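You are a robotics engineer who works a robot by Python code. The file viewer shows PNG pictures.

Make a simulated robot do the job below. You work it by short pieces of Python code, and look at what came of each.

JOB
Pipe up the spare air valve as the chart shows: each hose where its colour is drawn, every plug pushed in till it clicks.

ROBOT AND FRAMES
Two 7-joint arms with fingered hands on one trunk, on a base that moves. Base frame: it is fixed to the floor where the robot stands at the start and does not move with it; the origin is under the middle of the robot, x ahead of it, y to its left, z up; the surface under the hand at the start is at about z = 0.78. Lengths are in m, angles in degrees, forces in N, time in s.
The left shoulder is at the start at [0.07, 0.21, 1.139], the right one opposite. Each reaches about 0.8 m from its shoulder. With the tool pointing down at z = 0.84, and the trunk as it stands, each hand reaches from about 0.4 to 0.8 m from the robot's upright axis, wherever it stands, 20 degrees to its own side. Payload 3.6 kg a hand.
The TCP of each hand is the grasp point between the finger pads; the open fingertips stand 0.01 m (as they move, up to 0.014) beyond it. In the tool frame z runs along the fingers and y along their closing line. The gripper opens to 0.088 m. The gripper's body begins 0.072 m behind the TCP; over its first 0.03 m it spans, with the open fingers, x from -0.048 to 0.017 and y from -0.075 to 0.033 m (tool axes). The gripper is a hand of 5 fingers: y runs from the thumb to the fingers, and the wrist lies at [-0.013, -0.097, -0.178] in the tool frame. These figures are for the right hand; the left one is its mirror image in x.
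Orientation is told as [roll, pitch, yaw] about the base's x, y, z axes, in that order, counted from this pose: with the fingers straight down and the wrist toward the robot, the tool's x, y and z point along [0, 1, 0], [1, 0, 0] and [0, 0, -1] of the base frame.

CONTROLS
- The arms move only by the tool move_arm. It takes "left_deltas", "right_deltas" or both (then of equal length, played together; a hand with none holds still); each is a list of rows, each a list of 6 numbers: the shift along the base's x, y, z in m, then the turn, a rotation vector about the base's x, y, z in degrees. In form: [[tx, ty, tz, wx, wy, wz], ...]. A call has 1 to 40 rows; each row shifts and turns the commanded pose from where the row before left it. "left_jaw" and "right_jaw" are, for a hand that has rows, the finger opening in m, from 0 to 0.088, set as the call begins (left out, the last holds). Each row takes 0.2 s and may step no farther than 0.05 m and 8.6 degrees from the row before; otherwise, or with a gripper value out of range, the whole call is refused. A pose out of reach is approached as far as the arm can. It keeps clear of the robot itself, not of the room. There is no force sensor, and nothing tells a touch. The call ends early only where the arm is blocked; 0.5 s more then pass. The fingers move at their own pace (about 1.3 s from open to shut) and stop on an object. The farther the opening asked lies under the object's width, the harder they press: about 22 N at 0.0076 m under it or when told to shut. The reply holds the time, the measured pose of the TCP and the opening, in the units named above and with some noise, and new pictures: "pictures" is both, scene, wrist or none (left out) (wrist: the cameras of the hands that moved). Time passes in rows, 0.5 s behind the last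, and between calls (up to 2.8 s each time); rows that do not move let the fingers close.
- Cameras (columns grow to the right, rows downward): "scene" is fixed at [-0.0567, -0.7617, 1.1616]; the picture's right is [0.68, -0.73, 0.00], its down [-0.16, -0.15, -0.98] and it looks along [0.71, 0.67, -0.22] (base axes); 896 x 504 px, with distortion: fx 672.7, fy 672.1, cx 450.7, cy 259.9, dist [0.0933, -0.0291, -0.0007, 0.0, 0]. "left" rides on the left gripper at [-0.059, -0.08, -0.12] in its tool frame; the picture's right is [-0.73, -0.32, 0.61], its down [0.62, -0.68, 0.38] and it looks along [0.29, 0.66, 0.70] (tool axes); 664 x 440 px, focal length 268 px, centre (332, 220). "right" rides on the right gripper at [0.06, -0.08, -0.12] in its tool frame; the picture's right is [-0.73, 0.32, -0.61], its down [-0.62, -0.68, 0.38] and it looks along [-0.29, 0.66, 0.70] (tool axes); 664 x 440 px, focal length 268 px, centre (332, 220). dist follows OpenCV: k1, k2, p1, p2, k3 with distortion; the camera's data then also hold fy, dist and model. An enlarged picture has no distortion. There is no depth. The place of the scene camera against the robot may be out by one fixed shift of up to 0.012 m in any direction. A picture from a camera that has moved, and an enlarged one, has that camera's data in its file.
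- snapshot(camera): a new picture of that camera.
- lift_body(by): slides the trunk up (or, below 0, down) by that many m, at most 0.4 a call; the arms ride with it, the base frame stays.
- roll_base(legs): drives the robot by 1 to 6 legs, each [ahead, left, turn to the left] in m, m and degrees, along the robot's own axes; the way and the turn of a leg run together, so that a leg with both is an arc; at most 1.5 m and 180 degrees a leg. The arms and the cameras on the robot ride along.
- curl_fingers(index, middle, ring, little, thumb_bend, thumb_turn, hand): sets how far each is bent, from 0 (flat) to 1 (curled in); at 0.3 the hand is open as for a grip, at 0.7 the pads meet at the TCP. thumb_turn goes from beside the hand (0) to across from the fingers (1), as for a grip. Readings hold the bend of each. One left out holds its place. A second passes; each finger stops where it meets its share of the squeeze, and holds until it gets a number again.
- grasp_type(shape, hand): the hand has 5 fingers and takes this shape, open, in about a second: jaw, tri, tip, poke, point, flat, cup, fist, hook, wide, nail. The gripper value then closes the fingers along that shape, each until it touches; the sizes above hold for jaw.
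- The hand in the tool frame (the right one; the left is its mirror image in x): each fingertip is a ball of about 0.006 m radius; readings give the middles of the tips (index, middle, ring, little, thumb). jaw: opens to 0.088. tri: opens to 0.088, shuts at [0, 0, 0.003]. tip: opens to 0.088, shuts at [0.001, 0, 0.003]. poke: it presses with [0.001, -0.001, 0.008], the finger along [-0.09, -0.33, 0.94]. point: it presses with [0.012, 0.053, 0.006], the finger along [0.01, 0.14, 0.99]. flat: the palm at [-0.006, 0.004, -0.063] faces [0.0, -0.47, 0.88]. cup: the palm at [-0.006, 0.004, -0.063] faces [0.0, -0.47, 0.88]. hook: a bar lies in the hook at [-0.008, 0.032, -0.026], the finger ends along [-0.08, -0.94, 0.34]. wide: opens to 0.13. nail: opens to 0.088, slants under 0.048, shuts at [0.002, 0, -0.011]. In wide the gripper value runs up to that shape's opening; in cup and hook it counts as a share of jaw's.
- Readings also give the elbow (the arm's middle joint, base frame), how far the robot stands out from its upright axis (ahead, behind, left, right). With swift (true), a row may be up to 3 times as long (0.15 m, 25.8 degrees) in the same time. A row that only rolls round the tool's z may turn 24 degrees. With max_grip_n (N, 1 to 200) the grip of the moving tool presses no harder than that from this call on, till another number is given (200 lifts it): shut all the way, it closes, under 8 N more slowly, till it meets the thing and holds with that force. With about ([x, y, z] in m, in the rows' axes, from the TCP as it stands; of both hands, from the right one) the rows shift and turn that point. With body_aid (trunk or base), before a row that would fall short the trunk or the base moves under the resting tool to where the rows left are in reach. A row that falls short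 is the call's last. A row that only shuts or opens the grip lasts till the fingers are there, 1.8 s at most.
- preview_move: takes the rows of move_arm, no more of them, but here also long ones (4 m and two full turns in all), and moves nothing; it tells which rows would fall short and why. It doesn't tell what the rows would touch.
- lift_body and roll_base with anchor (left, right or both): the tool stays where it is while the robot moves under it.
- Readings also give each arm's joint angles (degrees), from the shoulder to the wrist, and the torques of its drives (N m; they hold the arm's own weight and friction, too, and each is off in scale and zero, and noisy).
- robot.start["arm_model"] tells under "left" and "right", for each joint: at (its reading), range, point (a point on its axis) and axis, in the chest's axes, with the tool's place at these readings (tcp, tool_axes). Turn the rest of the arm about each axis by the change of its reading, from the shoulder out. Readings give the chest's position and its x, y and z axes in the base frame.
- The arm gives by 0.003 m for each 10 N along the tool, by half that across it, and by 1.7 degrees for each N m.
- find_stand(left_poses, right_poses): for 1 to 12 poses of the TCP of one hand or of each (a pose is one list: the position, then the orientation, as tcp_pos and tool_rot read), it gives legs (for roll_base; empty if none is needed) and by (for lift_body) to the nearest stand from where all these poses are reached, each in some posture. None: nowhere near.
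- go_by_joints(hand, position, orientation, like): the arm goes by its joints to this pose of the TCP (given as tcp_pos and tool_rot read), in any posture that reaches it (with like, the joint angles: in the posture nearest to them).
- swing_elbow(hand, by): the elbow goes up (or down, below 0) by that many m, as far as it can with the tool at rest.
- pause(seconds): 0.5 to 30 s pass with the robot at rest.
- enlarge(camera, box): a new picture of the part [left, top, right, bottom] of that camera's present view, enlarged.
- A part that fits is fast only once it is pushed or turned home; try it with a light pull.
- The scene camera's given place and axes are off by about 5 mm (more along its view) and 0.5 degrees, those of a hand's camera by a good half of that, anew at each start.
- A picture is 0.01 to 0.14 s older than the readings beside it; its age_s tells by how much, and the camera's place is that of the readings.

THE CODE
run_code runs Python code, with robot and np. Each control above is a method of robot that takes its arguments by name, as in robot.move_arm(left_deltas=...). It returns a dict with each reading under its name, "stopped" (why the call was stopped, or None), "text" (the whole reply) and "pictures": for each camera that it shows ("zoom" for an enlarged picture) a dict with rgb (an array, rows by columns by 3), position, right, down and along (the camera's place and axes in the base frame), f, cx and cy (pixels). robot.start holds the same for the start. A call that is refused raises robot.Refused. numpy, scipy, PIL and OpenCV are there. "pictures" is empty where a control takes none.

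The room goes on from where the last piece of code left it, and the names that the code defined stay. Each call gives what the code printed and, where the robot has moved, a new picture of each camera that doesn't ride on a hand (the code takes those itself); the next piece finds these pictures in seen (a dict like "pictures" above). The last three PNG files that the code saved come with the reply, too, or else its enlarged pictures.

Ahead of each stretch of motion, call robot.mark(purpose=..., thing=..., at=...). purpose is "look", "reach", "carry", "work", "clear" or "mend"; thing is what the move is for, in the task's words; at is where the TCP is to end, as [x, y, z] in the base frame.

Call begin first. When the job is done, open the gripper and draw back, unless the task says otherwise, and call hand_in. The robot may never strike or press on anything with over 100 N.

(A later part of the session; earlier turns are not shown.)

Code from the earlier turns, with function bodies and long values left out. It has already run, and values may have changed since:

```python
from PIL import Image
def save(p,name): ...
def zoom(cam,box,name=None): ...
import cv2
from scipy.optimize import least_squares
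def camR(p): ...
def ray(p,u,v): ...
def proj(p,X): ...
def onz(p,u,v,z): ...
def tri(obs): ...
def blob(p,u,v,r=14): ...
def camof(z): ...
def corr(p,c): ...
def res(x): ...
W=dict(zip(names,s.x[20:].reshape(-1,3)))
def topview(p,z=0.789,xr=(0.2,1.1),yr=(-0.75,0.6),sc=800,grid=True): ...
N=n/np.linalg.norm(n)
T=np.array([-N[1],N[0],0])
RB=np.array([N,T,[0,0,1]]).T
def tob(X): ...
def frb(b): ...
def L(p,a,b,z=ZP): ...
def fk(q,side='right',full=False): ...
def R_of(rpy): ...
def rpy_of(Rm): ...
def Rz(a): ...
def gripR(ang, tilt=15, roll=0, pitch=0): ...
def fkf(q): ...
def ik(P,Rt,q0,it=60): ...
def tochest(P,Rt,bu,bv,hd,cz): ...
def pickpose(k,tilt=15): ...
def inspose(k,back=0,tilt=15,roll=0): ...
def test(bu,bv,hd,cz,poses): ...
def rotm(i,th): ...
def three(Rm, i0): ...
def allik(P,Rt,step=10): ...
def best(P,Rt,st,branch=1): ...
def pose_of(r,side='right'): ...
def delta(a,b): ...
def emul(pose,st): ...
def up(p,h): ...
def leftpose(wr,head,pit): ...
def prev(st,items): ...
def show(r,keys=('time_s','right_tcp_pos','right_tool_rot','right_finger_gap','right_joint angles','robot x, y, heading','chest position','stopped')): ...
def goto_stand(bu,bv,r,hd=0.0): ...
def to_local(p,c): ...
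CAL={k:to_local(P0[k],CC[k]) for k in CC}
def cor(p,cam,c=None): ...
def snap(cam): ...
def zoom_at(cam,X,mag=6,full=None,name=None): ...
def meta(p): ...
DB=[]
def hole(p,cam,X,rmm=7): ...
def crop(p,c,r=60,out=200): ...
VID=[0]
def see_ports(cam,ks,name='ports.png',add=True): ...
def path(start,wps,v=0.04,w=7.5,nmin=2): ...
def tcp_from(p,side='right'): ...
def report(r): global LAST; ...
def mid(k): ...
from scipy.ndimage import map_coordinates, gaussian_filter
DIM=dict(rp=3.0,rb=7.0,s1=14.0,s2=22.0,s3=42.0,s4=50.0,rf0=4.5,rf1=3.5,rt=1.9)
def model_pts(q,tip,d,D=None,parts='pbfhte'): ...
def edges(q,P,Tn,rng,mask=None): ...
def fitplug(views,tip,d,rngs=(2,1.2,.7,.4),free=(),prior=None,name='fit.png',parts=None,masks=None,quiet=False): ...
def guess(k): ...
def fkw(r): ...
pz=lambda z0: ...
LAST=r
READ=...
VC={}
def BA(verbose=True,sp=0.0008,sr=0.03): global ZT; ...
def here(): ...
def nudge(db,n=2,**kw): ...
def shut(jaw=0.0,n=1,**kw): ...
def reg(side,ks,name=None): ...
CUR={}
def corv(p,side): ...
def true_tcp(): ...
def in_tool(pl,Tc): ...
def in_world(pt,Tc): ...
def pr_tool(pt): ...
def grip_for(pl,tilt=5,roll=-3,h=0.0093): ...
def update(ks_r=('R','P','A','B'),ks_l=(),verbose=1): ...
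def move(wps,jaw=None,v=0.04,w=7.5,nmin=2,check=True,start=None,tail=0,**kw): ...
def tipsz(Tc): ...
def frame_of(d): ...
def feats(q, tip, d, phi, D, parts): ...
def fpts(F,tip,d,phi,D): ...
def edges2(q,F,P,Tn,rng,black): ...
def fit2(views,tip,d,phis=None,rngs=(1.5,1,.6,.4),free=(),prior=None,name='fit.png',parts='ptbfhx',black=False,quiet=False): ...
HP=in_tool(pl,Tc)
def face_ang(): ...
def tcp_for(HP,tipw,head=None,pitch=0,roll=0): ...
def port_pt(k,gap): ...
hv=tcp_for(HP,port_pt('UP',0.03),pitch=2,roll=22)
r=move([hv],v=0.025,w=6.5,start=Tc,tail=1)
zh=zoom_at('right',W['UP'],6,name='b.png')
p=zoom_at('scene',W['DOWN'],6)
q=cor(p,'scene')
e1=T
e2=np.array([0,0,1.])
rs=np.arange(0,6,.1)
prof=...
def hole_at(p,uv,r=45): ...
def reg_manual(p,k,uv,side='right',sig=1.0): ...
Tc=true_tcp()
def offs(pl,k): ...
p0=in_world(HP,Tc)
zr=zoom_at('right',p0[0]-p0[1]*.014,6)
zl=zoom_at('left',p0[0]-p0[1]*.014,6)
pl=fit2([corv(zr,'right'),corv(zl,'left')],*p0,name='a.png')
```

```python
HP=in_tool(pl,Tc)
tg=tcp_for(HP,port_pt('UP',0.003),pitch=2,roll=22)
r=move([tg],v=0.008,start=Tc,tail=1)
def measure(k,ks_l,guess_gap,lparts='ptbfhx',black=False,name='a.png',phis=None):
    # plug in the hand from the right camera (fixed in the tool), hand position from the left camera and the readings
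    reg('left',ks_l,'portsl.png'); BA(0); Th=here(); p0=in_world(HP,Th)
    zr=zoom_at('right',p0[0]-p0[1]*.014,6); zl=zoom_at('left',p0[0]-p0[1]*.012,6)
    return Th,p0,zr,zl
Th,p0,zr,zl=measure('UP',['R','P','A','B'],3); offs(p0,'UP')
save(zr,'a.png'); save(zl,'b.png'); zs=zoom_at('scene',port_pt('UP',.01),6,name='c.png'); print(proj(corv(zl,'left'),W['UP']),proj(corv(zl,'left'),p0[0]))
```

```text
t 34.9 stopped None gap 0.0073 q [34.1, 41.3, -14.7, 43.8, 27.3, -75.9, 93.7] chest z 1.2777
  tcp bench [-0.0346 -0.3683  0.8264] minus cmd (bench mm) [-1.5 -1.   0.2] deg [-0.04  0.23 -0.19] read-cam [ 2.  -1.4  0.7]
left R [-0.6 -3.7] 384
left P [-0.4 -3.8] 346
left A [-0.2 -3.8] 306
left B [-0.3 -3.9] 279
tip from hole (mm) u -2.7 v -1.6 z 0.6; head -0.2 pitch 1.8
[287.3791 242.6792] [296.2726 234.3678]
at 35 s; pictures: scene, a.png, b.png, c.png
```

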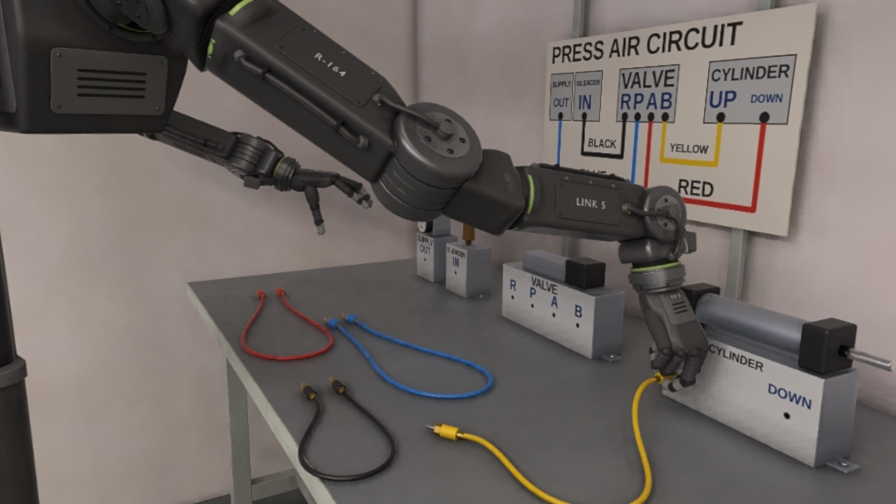

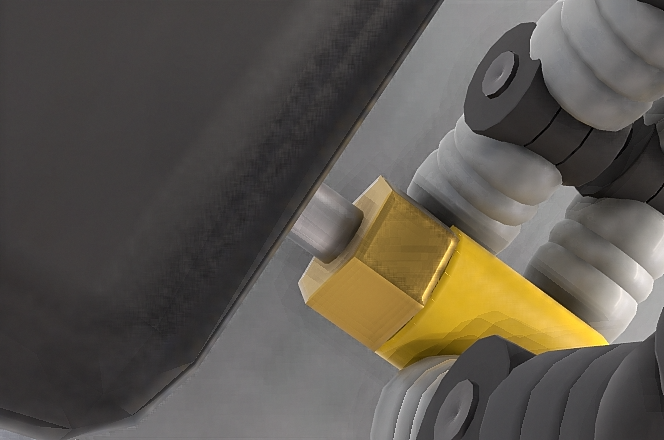

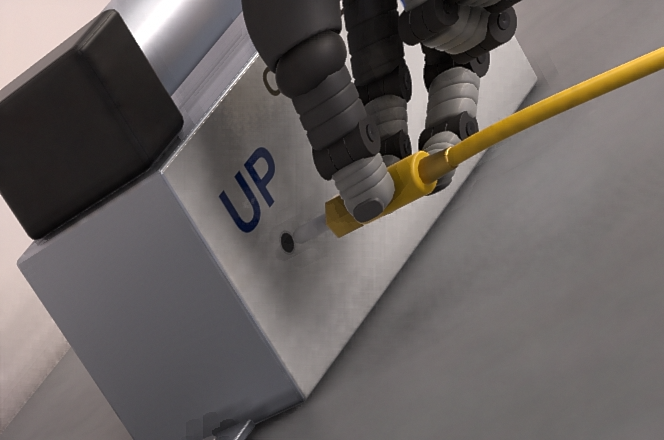

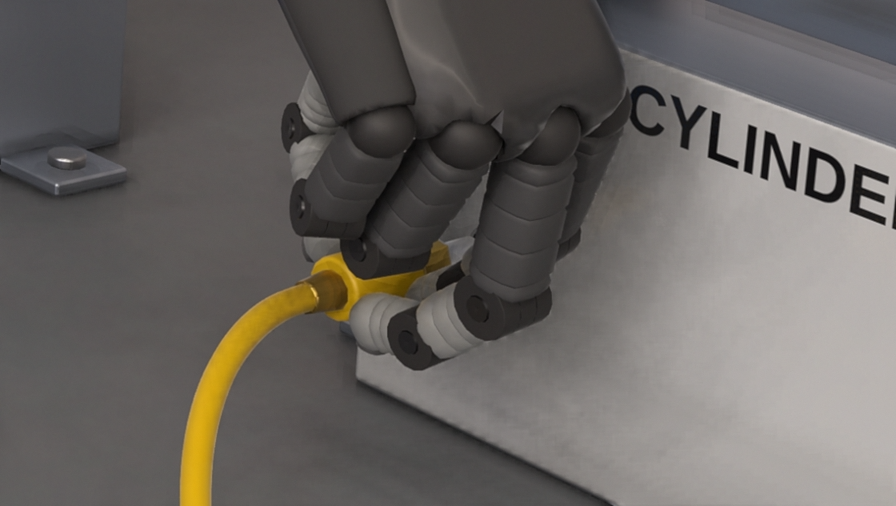

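```python
dprior=lambda d0,s=0.3:(lambda t,d:list((d-d0)/np.radians(s)))
pl=fit2([corv(zl,'left'),cor(zs,'scene')],*p0,phis=[48],prior=dprior(p0[1]),parts=['ptbfx','bf'],name='a.png'); e=offs(pl,'UP')
Image.fromarray(crop(zl,proj(corv(zl,'left'),pl[0]-pl[1]*.008),60,600)).save('b.png')
```

```text
tip [-0.0018 -0.364   0.8257] head 0.1 pitch 1.8 phi 47 score 0.38 {} sd [0.03 0.13 0.04 0.21 0.09]
tip from hole (mm) u -3.0 v -0.3 z 0.0; head -0.0 pitch 1.8
at 35 s; pictures: a.png, b.png
```

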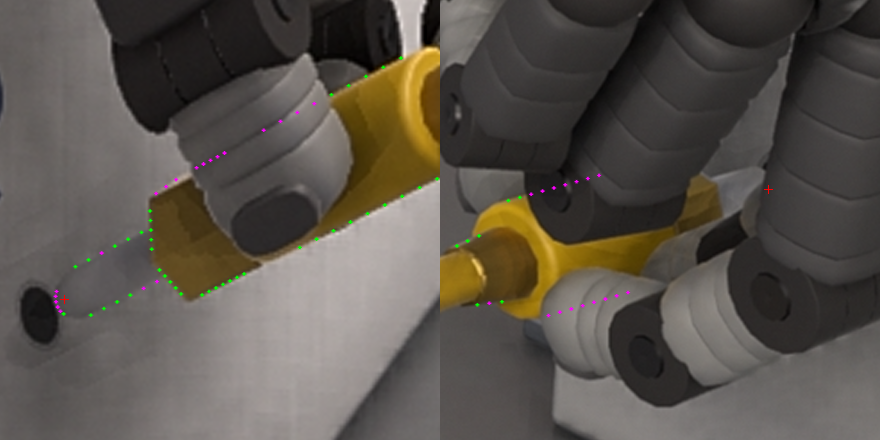

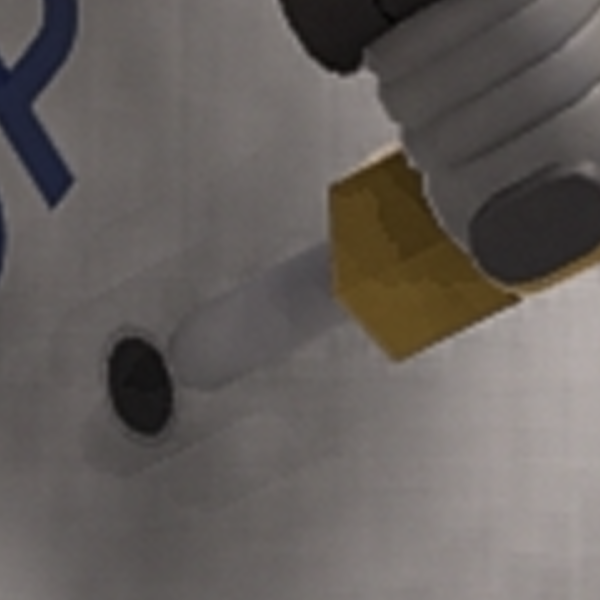

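```python
robot.mark(purpose='work',thing='push yellow plug into cylinder UP',at=tcp_for(HP,port_pt('UP',-0.014),pitch=2,roll=22)[0].tolist())
r=nudge([10,0.3,0.2],n=5); print(r['right_fingertips'],r['right_bend'])
def look(k,back=0.015,n1='a.png',n2='b.png'):
    X=port_pt(k,back); zl=zoom_at('left',X,6); q=corv(zl,'left'); sc=q['f']/((X-q['position'])@q['along'])/1000
    im=crop(zl,proj(q,X),sc*32,500)
    zs=zoom_at('scene',X,6); qs=cor(zs,'scene'); sc=qs['f']/((X-qs['position'])@qs['along'])/1000
    zr=zoom('right',[270,210,381,304]); Image.fromarray(np.hstack([im,crop(zs,proj(qs,X),sc*40,500),cv2.resize(zr['rgb'],(754,500))])).save(n1)
    return q,qs,zr
q,qs,zr=look('UP')
```

```text
t 36.2 stopped None gap 0.0083 q [38.6, 39.7, -15.8, 37.1, 26.1, -73.8, 91.7] chest z 1.2767
  tcp bench [-0.0248 -0.3675  0.8263] minus cmd (bench mm) [-1.6 -0.5 -0.1] deg [-0.16  0.27 -0.19] read-cam [0.3 0.1 0.2]
  read moved [ 7.8  1.7 -0.6] asked [10, 0.3, 0.2] torques [14.27, 7.63, 2.55, 4.26, 0.04, 1.35, 0.04]
[[0.0085, 0.0074, 0.003], [-0.0065, 0.009, 0.0029], [-0.0222, -0.0037, -0.0552], [-0.0314, -0.0051, -0.0586], [-0.0014, -0.0133, 0.0018]] [0.68, 0.68, 1.0, 1.0, 0.64, 1.0]
at 36 s; pictures: scene, a.png
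```

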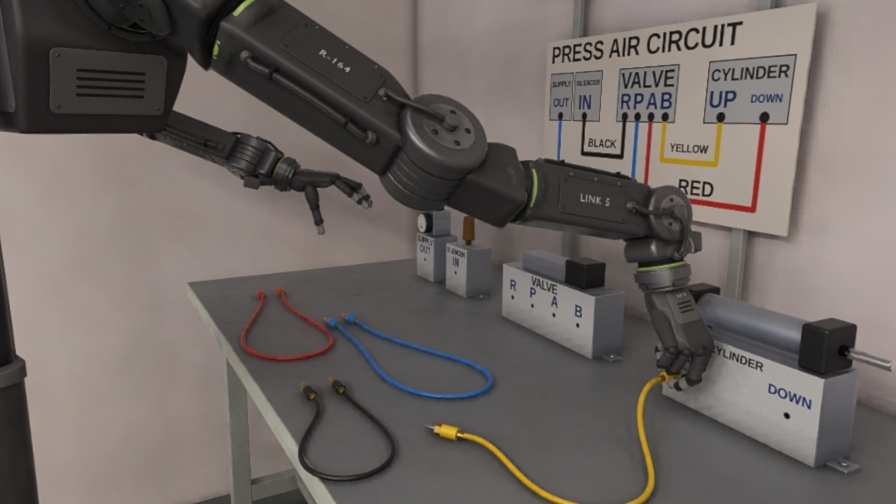

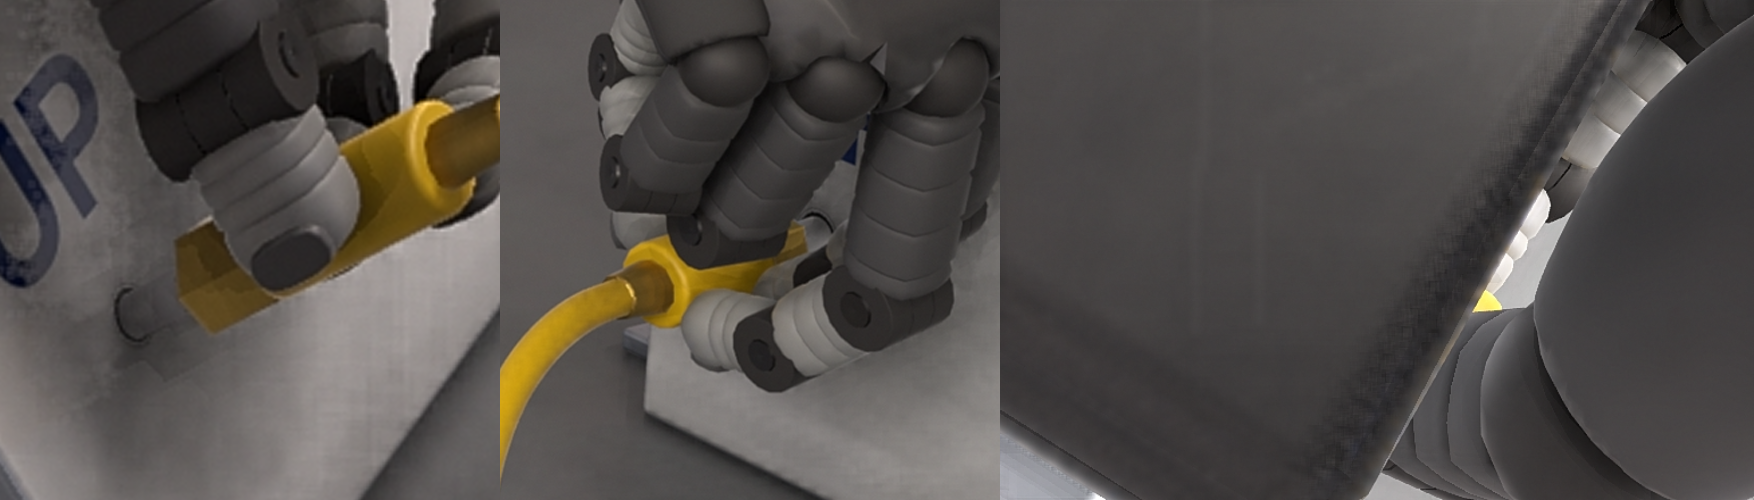

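```python
def depth(k,q,qs,g,phi,name='b.png',black=False):
    ax=RB@Rz(face_ang())@np.array([1.,0,0]); 
    pr=lambda t,d: list(((t-d*(((t-W[k])@ax)/(d@ax))-W[k]))/0.0003)+list((d-ax)/np.radians(2))
    pl=fit2([q,qs],W[k]+ax*g/1000,ax,phis=phi,prior=pr,parts=['bfx','bf'],rngs=(2.5,1.5,1,.6,.4),name=name,black=black,quiet=True); e=offs(pl,k); print('   phi %.0f'%fit2.phi); return pl,e[0]
pl,dp=depth('UP',q,qs,5,[47])
r=nudge([14-dp+1.5,0,0.2],n=5,right_jaw=0.0,max_grip_n=14); print(r['right_fingertips'],r['right_bend'])
q,qs,zr=look('UP'); pl,dp=depth('UP',q,qs,12,[47])
```

```text
tip from hole (mm) u 4.8 v 0.1 z -0.2; head 1.7 pitch 1.7
   phi 45
t 37.8 stopped None gap 0.0067 q [45.1, 37.5, -17.4, 26.6, 24.4, -69.9, 88.7] chest z 1.277
  tcp bench [-0.0166 -0.3693  0.8249] minus cmd (bench mm) [-4.2 -2.3 -1.7] deg [-0.25  0.41 -0.27] read-cam [1.  1.5 2.2]
  read moved [ 8.4 -0.2  0.6] asked [np.float64(10.746469025640367), 0, 0.2] torques [18.44, 6.61, 2.52, 6.25, 0.18, 3.15, 0.36]
[[0.0068, 0.0065, 0.0027], [-0.008, 0.0083, 0.0032], [-0.0222, -0.0037, -0.0552], [-0.0314, -0.0051, -0.0586], [-0.0033, -0.013, 0.0031]] [0.7, 0.68, 1.0, 1.0, 0.65, 1.0]
tip from hole (mm) u 11.8 v 0.1 z 0.2; head -0.9 pitch 4.3
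   phi 18
at 38 s; pictures: scene, a.png, b.png
```

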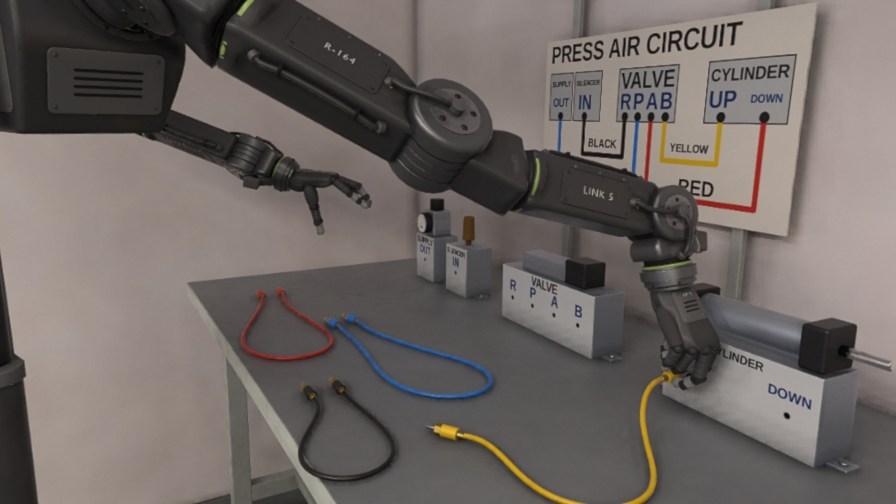

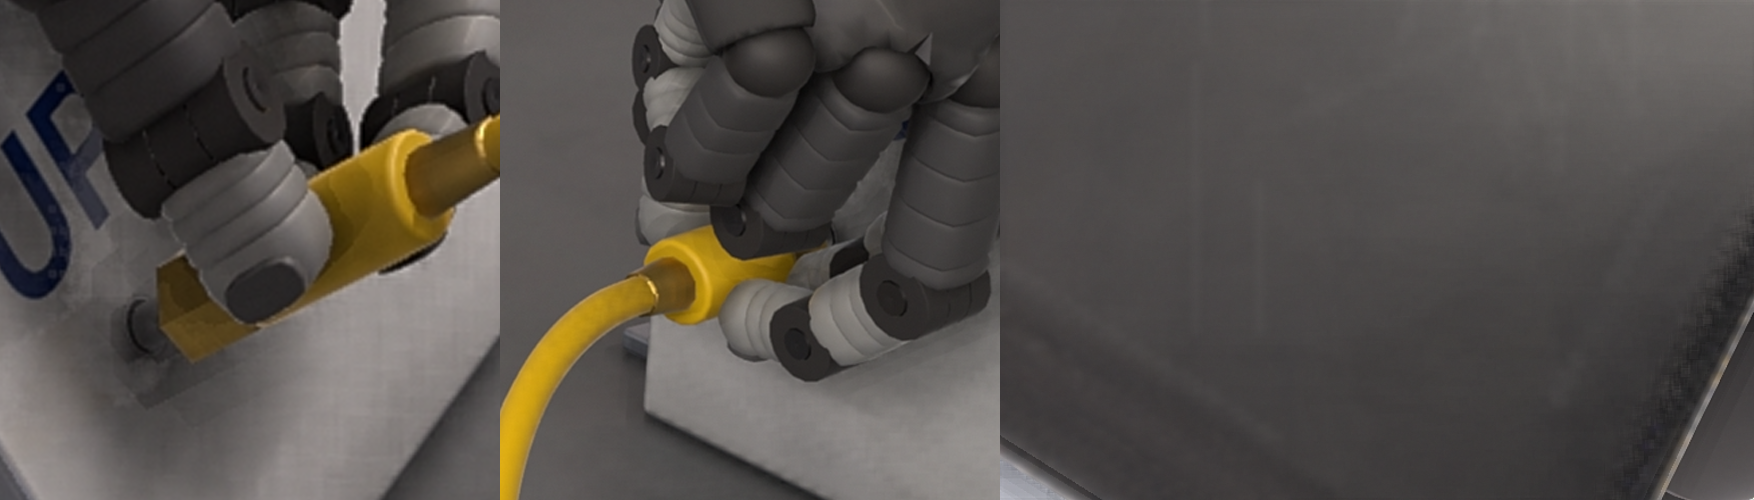

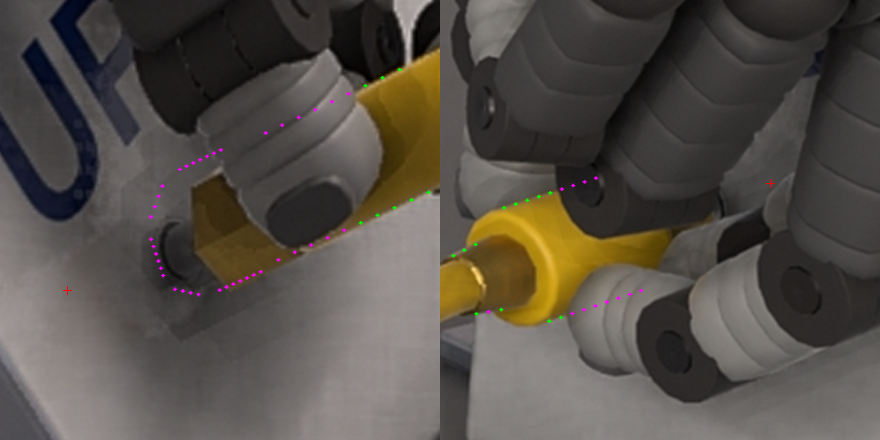

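```python
def depth(k,q,qs,gs,phi,name='b.png',black=False):
    ax=RB@Rz(face_ang())@np.array([1.,0,0]); out=[]
    pr=lambda t,d: list(((t-d*(((t-W[k])@ax)/(d@ax))-W[k]))/0.0003)+list((d-ax)/np.radians(2))
    import io,contextlib
    for g_ in gs:
        for ph in phi:
            pl=fit2([q,qs],W[k]+ax*g_/1000,ax,phis=[ph],prior=pr,parts=['bfx','bf'],rngs=(1.5,1,.6,.4),name=None,black=black,quiet=True)
            F=feats(q,*pl,np.radians(fit2.phi),DIM,'x'); P,Tn=fpts(F,*pl,np.radians(fit2.phi),DIM); E,nr,ok,sc=edges2(q,F,P,Tn,.4,black)
            out.append(((ok&(np.linalg.norm(E-proj(q,P),axis=1)<.25*sc)).sum(),pl,fit2.phi))
    n_,pl,ph=max(out,key=lambda x:x[0]); pl=fit2([q,qs],*pl,phis=[ph],prior=pr,parts=['bfx','bf'],rngs=(.5,.4),name=name,black=black,quiet=True)
    e=offs(pl,k); print('   phi %.0f hex points %d'%(fit2.phi,n_)); return pl,e[0]
pl,dp=depth('UP',q,qs,[6,8,10],[47])
def wrench(r):
    qj=np.array(r['right_joint angles']); p,Rm,pts,axs=fkf(qj); J=np.cross(axs,p-pts); Cx=np.array(r['chest axes']).T
    return (J@Cx.T)@RB
print(wrench(LAST))
zs=zoom_at('scene',port_pt('UP',.02)+[0,0,.05],3,name='c.png'); zl=zoom_at('left',port_pt('UP',.02)+[0,0,.05],4,name='d.png')
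```

```text
tip from hole (mm) u 7.4 v 0.2 z -0.8; head 0.2 pitch -1.7
   phi 54 hex points 2
[[ 0.4266  0.1446  0.4515]
 [-0.0335 -0.6844  0.2495]
 [ 0.0721  0.0259  0.0756]
 [ 0.2821  0.2002  0.2283]
 [ 0.0214  0.1842 -0.02  ]
 [ 0.1987 -0.0071  0.0279]
 [ 0.0289 -0.013   0.0055]]
at 38 s; pictures: b.png, c.png, d.png
```

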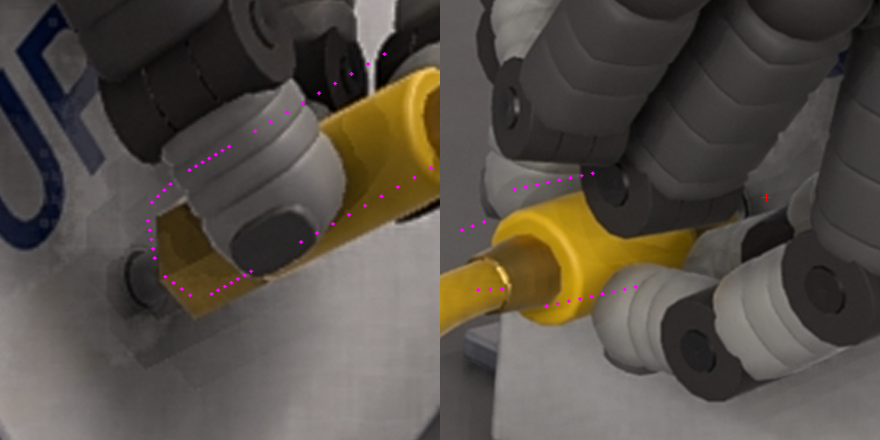

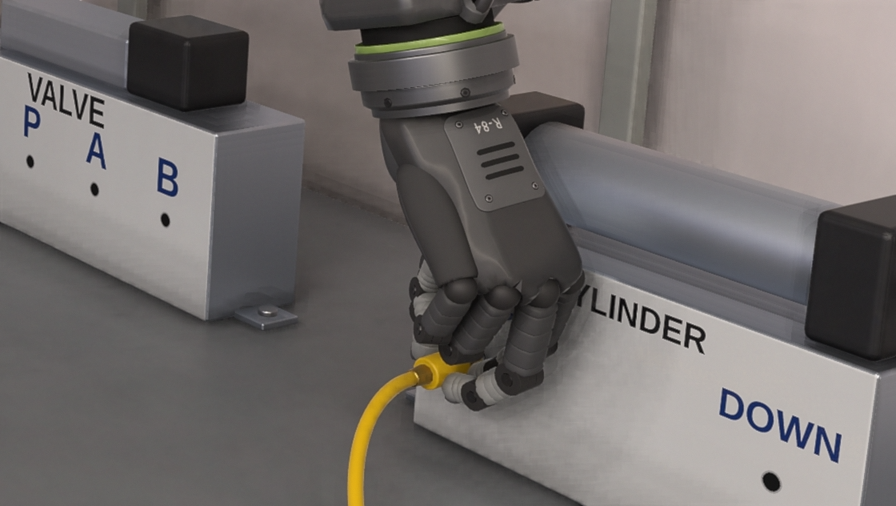

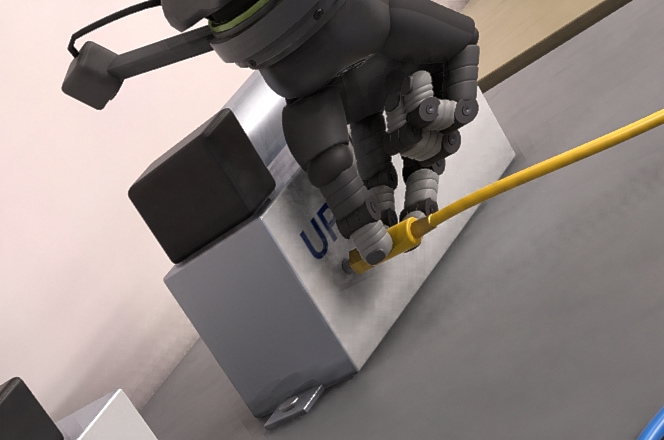

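```python
def uncrop(q,X,half,xy,out=500):
    sc=q['f']/((X-q['position'])@q['along'])/1000; return proj(q,X)+(np.array(xy)-out/2)*(sc*half*2/out)
X=port_pt('UP',.015)
E_,res_=tri([(q,*uncrop(q,X,32,(490,141))),(qs,*uncrop(qs,X,40,(146,294)))]); print((E_-W['UP'])@RB*1000,res_)
d0=(W['UP']-E_)/np.linalg.norm(W['UP']-E_)
pl=fit2([q,qs],E_+d0*.0496,d0,phis=[40,47,55],parts=['bfx','bf'],rngs=(1.5,1,.6,.4),name='a.png'); offs(pl,'UP'); pr_tool(in_tool(pl,here()))
```

```text
[-40.5483  -2.6131  -2.5134] [0.0009 0.0009]
tip [ 0.0084 -0.3627  0.8238] head 0.1 pitch 1.5 phi 47 score 0.42 {} sd [0.03 0.13 0.05 0.33 0.14]
tip from hole (mm) u 7.3 v 0.9 z -1.8; head -0.0 pitch 1.5
in tool: tip mm [24.2 -3.9  6.4] tilt 3.3 yaw -0.6
at 38 s; pictures: a.png
```

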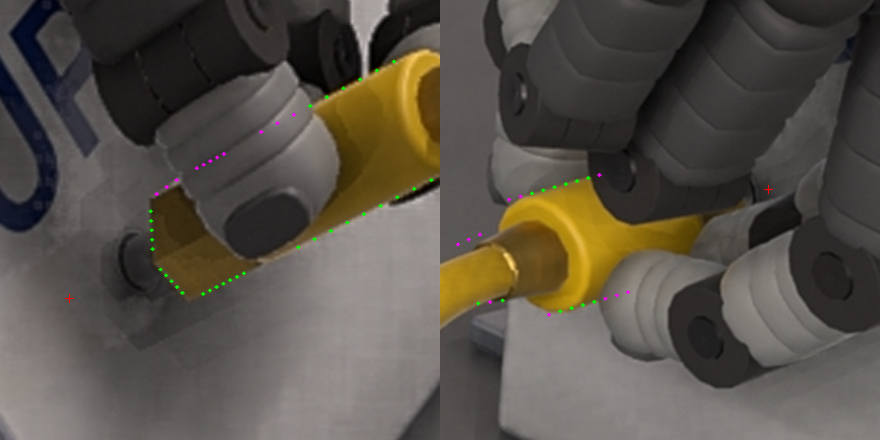

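```python
def closeup(q,X,half=12,out=520,pl=None,k=None):
    sc=q['f']/((X-q['position'])@q['along'])/1000; c=proj(q,X); im=crop(q,c,sc*half,out).astype(float); lo,hi=np.percentile(im,[.3,99]); im=np.clip((im-lo)/(hi-lo)*255,0,255).astype(np.uint8).copy(); kk=out/2/(sc*half)
    def dots(C,r_,col):
        for a in np.linspace(0,6.28,24,endpoint=False):
            xy=(proj(q,C+(T*np.cos(a)+np.array([0,0,1])*np.sin(a))*r_/1000)-c)*kk+out/2; cv2.circle(im,(int(xy[0]),int(xy[1])),1,col,-1)
    if k: dots(W[k],3.5,(255,0,0))
    if pl is not None: dots(pl[0]-pl[1]*((pl[0]-W[k])@N)/(pl[1]@N),3,(0,255,0))
    return im
Image.fromarray(np.hstack([closeup(q,W['UP'],pl=pl,k='UP'),closeup(q,W['UP']),closeup(qs,W['UP'],pl=pl,k='UP')])).save('a.png')
reg('left',['R','P','A','B'],'portsl.png'); print(VC[CUR['left']] if CUR['left'] in VC else None); BA(1)
```

```text
left R [4.  1.1] 375
left P [4.2 0.9] 342
left A [4.3 0.8] 310
left B [4.4 0.6] 284
None
cost 24.2 n 136 ZT 0.7815+-0.0009 zport 0.8256 ang -18.40 px max 2.5
scene [ 9.66 11.16  1.93 -0.04  0.25 -0.33] [1.56 2.32 1.64 0.09 0.09 0.17]
left [-0.17  0.    0.86 -0.04 -0.   -0.03] [1.06 0.8  1.04 0.1  0.05 0.05]
right [-1.67  6.12  0.67  0.16 -0.28 -0.06] [0.42 0.44 0.81 0.06 0.06 0.07]
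('left', 25) true [-0.2344  0.2404  0.9555] true-cam [ 0.4  0.4 -1.1] true-read [-0.5 -0.4  0.6] [-0.  0.  0.]
('left', 26) true [-0.2346  0.2402  0.9557] true-cam [ 0.4  0.3 -1.2] true-read [-0.5 -0.4  0.7] [-0.  0.  0.]
('left', 27) true [-0.2354  0.2406  0.956 ] true-cam [1.  0.1 0.6] true-read [-0.5  0.1  0.2] [ 0.   -0.01 -0.01]
('right', 24) true [-0.0593 -0.366   0.8267] true-cam [ 0.8  0.5 -0.4] true-read [-0.6  0.2  0.3] [-0. -0. -0.]
{'OUT': [-0.0007, 0.3761, 0.8256], 'IN': [-0.0004, 0.2361, 0.8256], 'R': [0.0002, 0.0261, 0.8256], 'P': [0.0003, -0.0339, 0.8256], 'A': [0.0005, -0.0939, 0.8256], 'B': [0.0006, -0.1538, 0.8256], 'UP': [0.0012, -0.3637, 0.8256], 'DOWN': [0.0016, -0.5035, 0.8256]}
at 38 s; pictures: a.png, portsl.png
```

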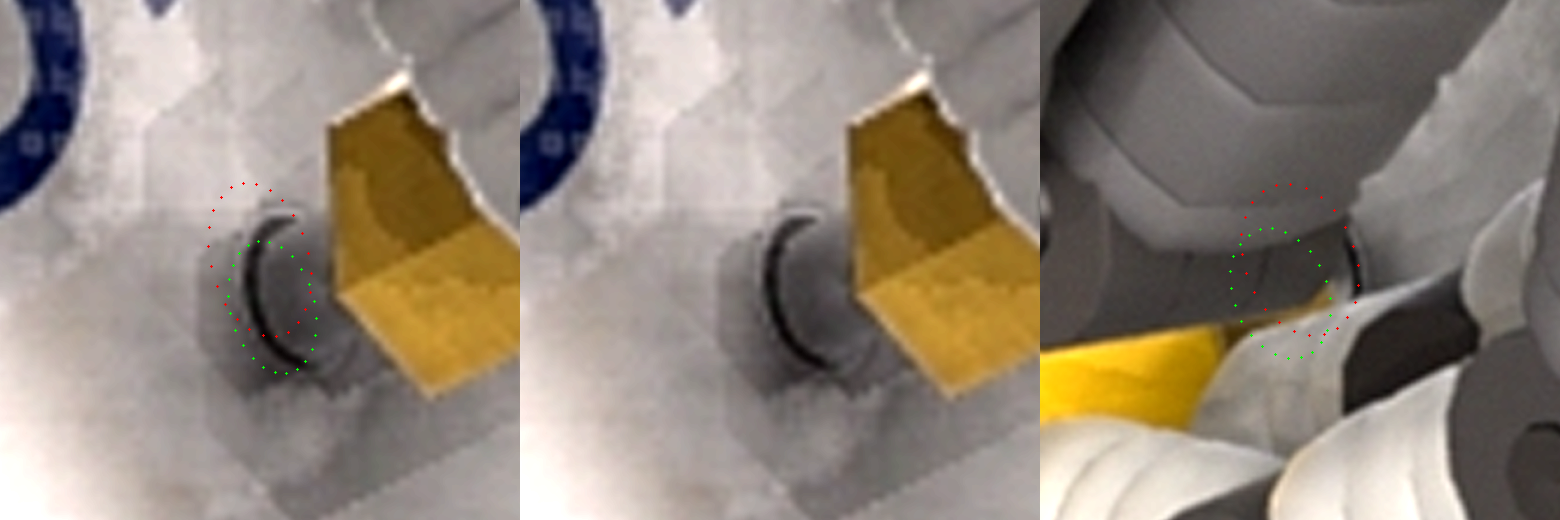

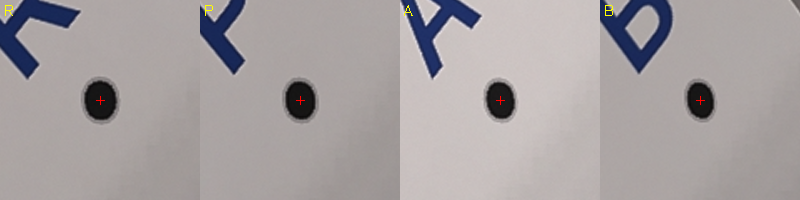

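```python
def quickreg(side,ks):
    # position of this stop from the known ports, without refitting everything
    full=snap(side); obs=[]
    for k in ks:
        p=zoom_at(side,W[k],6,full)
        if p is None: continue
        c,d,ar=hole(p,side,W[k]); obs.append((p,W[k],c))
    c0=np.zeros(6); c0[:3]=0.5*camR(full).T@(np.array(LAST[side+'_tcp_pos'])-tcp_from(full,side)[0])
    f=lambda x:np.r_[np.concatenate([(proj(cor(p,side,CAL[side]+c0+x),X)-c)/.4 for p,X,c in obs]),x/[.0008,.0008,.0008,.03,.03,.03]]
    s=least_squares(f,np.zeros(6),x_scale=[.001]*3+[.03]*3,loss='soft_l1'); VID[0]+=1; CUR[side]=(side,VID[0]); VC[CUR[side]]=c0+s.x
    print(side,'reg mm',np.round((c0+s.x)[:3]*1000,1),'max res px %.1f'%(np.abs(s.fun[:-6]).max()*.4))
LK=['R','P','A','B']
def look(k,back=0.015,n1='a.png'):
    quickreg('left',LK)
    X=port_pt(k,back); zl=zoom_at('left',X,6); q=corv(zl,'left'); sc=q['f']/((X-q['position'])@q['along'])/1000
    im=crop(zl,proj(q,X),sc*32,500)
    zs=zoom_at('scene',X,6); qs=cor(zs,'scene'); sc=qs['f']/((X-qs['position'])@qs['along'])/1000
    zr=zoom('right',[270,210,381,304]); Image.fromarray(np.hstack([im,crop(zs,proj(qs,X),sc*40,500),cv2.resize(zr['rgb'],(754,500))])).save(n1)
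    return q,qs,zr
q,qs,zr=look('UP'); pl,dp=depth('UP',q,qs,[6,8,10],[47]); pr_tool(in_tool(pl,here()))
```

```text
left reg mm [-0.8 -0.3  0.7] max res px 0.1
tip from hole (mm) u 7.7 v -0.2 z -0.1; head -2.9 pitch 0.7
   phi 48 hex points 17
in tool: tip mm [24.8 -3.4  4.5] tilt 3.0 yaw 2.3
at 38 s; pictures: a.png, b.png
```

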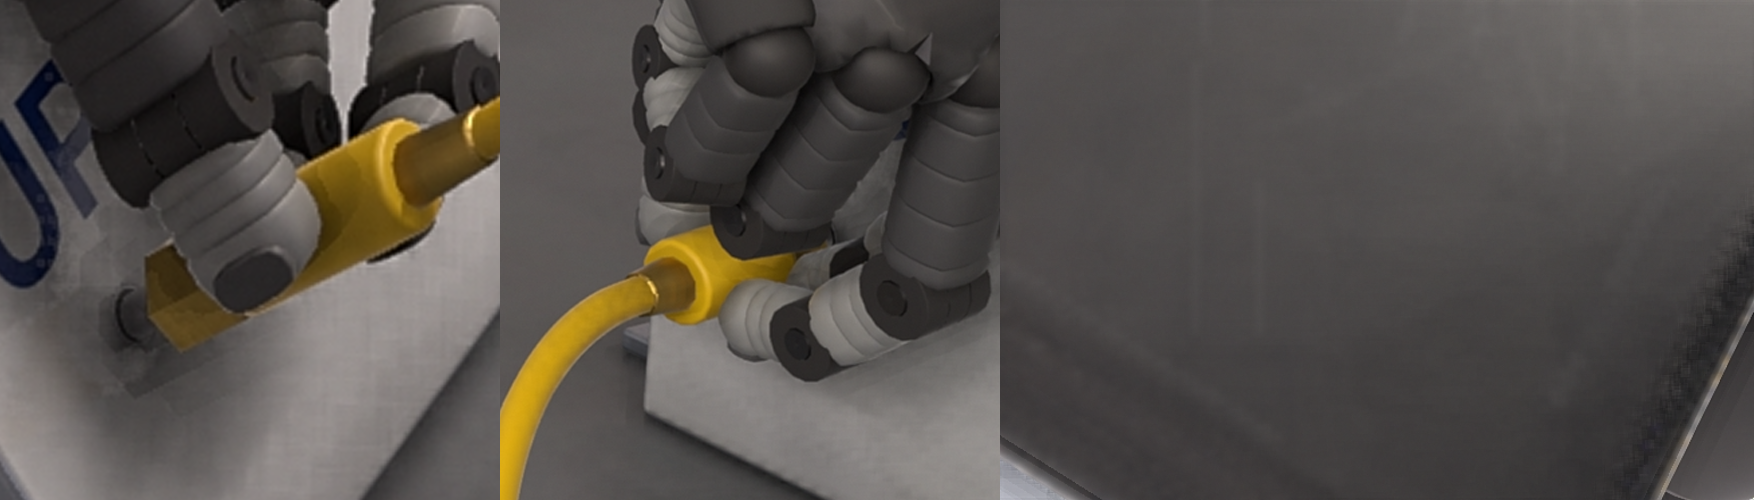

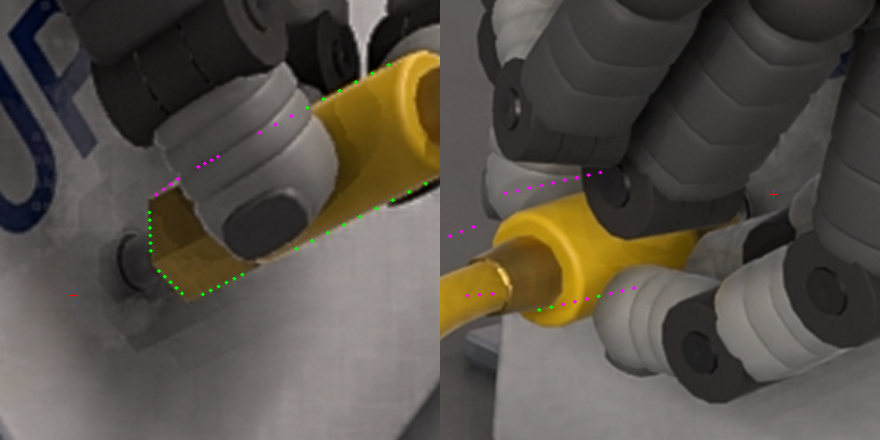

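```python
X=port_pt('UP',.015)
E_,res_=tri([(q,*uncrop(q,X,32,(477,129))),(qs,*uncrop(qs,X,40,(146,294)))]); print((E_-W['UP'])@RB*1000,res_)
d0=(W['UP']-E_)/np.linalg.norm(W['UP']-E_)
pl=fit2([q,qs],E_+d0*.0496,d0,phis=[47],parts=['bfx','bf'],rngs=(1.5,1,.6,.4),name='a.png'); offs(pl,'UP'); pr_tool(in_tool(pl,here()))
Image.fromarray(np.hstack([closeup(q,W['UP'],pl=pl,k='UP'),closeup(q,E_,16),closeup(qs,E_,16)])).save('b.png')
```

```text
[-40.3517  -2.9331  -1.3785] [0.0002 0.0002]
tip [ 0.01   -0.3637  0.8255] head 2.1 pitch 2.1 phi 48 score 0.41 {} sd [0.03 0.15 0.06 0.33 0.14]
tip from hole (mm) u 8.8 v -0.1 z -0.1; head 2.0 pitch 2.1
in tool: tip mm [25.9 -3.6  4.6] tilt 3.4 yaw -2.8
at 38 s; pictures: a.png, b.png
```

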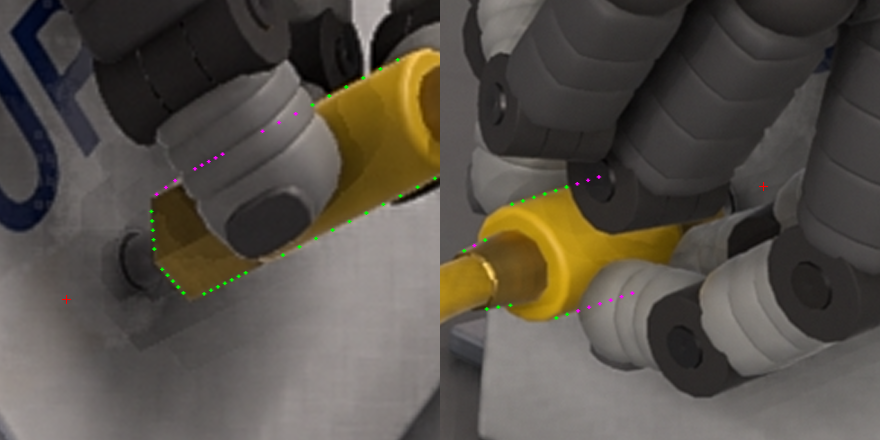

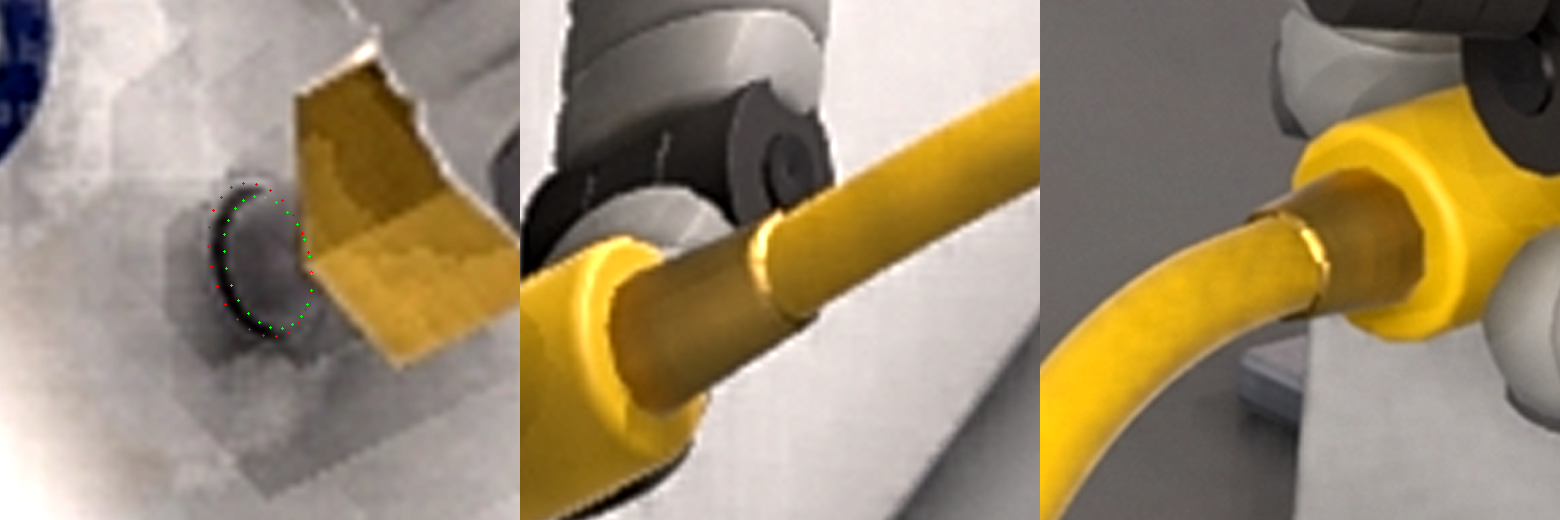

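```python
r=nudge([4,1.2,0.8],n=3,right_jaw=0.0,max_grip_n=22); print(r['right_fingertips'],r['right_bend'])
q,qs,zr=look('UP')
def depth(k,q,qs,gs,phi,name='b.png',black=False,tilts=((0,0),(2.5,2))):
    ax=RB@Rz(face_ang())@np.array([1.,0,0]); out=[]
    pr=lambda t,d: list(((t-d*(((t-W[k])@ax)/(d@ax))-W[k]))/0.0004)+list((d-ax)/np.radians(4))
    for g_ in gs:
      for hd_,pt_ in tilts:
        for ph in phi:
            d0=gripR(face_ang()+hd_,0,0,pt_)[:,0]
            pl=fit2([q,qs],W[k]+d0*g_/1000,d0,phis=[ph],prior=pr,parts=['bfx','bf'],rngs=(1.5,1,.6,.4),name=None,black=black,quiet=True); n_=0
            for qq,pa,wt in((q,'x',2),(q,'bf',1),(qs,'bf',1)):
                F=feats(qq,*pl,np.radians(fit2.phi),DIM,pa); P,Tn=fpts(F,*pl,np.radians(fit2.phi),DIM); E,nr,ok,sc=edges2(qq,F,P,Tn,.4,black)
                n_+=wt*(ok&(np.linalg.norm(E-proj(qq,P),axis=1)<.25*sc)).sum()
            out.append((n_,pl,fit2.phi))
    n_,pl,ph=max(out,key=lambda x:x[0]); pl=fit2([q,qs],*pl,phis=[ph],prior=pr,parts=['bfx','bf'],rngs=(.5,.4),name=name,black=black,quiet=True)
    e=offs(pl,k); print('   phi %.0f points %d'%(fit2.phi,n_)); return pl,e[0]
pl,dp=depth('UP',q,qs,[9,11.5,14],[47]); pr_tool(in_tool(pl,here()))
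```

```text
t 38.8 stopped None gap 0.0061 q [47.8, 36.5, -17.9, 22.4, 23.7, -68.3, 87.6] chest z 1.277
  tcp bench [-0.0135 -0.3666  0.8266] minus cmd (bench mm) [-5.1 -0.8 -0.8] deg [-0.15  0.34 -0.14] read-cam [ 0.4 -0.1  1.2]
  read moved [3.  1.  0.7] asked [4, 1.2, 0.8] torques [19.92, 5.23, 2.14, 7.44, 0.47, 3.52, 0.42]
[[0.0014, 0.0069, 0.0034], [-0.0076, 0.0065, 0.0033], [-0.0222, -0.0037, -0.0552], [-0.0314, -0.0051, -0.0586], [-0.0045, -0.0129, 0.002]] [0.7, 0.69, 1.0, 1.0, 0.65, 1.0]
left reg mm [-0.8 -0.4  0.7] max res px 0.1
tip from hole (mm) u 10.4 v -0.5 z -0.2; head -1.5 pitch 0.4
   phi 49 points 70
in tool: tip mm [24.5 -1.4  4.8] tilt 3.7 yaw 1.3
at 39 s; pictures: scene, a.png, b.png
```

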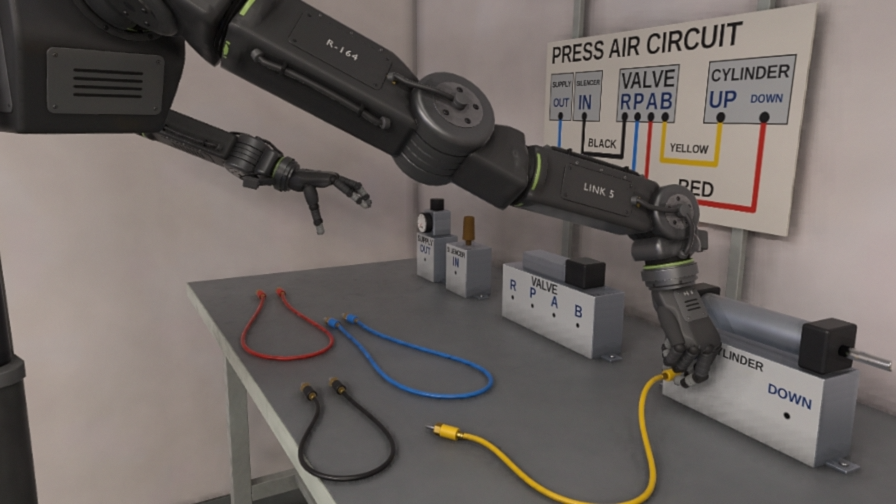

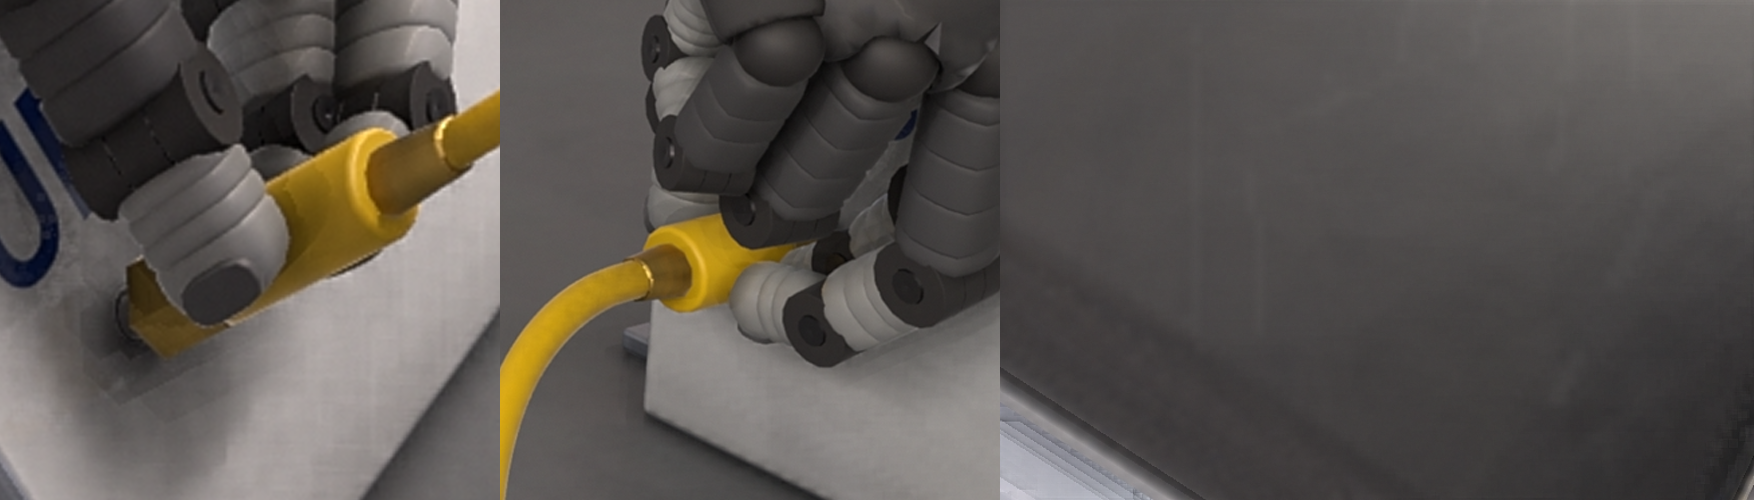

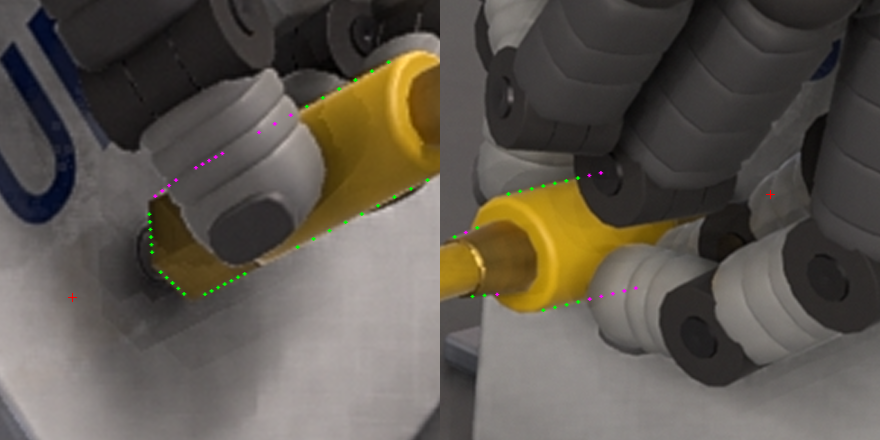

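```python
robot.mark(purpose='work',thing='grip yellow plug farther back to push it home',at=frb(tob(here()[0])+[-0.018,0,0]).tolist())
r=nudge([-8,0,0],n=3); print(r['right_fingertips'],r['right_bend'])
q,qs,zr=look('UP'); pl,dp=depth('UP',q,qs,[5,7.5,10],[47]); pr_tool(in_tool(pl,here()))
```

```text
t 40.0 stopped None gap 0.0062 q [41.8, 38.7, -16.4, 32.8, 25.1, -72.1, 90.4] chest z 1.2774
  tcp bench [-0.0138 -0.3669  0.8273] minus cmd (bench mm) [ 2.6 -1.1 -0. ] deg [-0.09 -0.    0.08] read-cam [ 0.9  0.8 -0.5]
  read moved [-0.1  0.7 -1. ] asked [-8, 0, 0] torques [10.07, 7.82, 2.29, 3.02, 0.23, -0.68, -0.1]
[[0.0022, 0.0077, 0.0037], [-0.0078, 0.0075, 0.0032], [-0.0222, -0.0037, -0.0552], [-0.0314, -0.0051, -0.0586], [-0.0006, -0.0135, 0.0032]] [0.69, 0.69, 1.0, 1.0, 0.65, 1.0]
left reg mm [-0.5  0.6  0. ] max res px 0.1
tip from hole (mm) u 8.6 v 0.5 z 0.6; head -1.7 pitch 0.3
   phi 55 points 46
in tool: tip mm [23.  -2.2  3.7] tilt 4.0 yaw 1.8
at 40 s; pictures: scene, a.png, b.png
```

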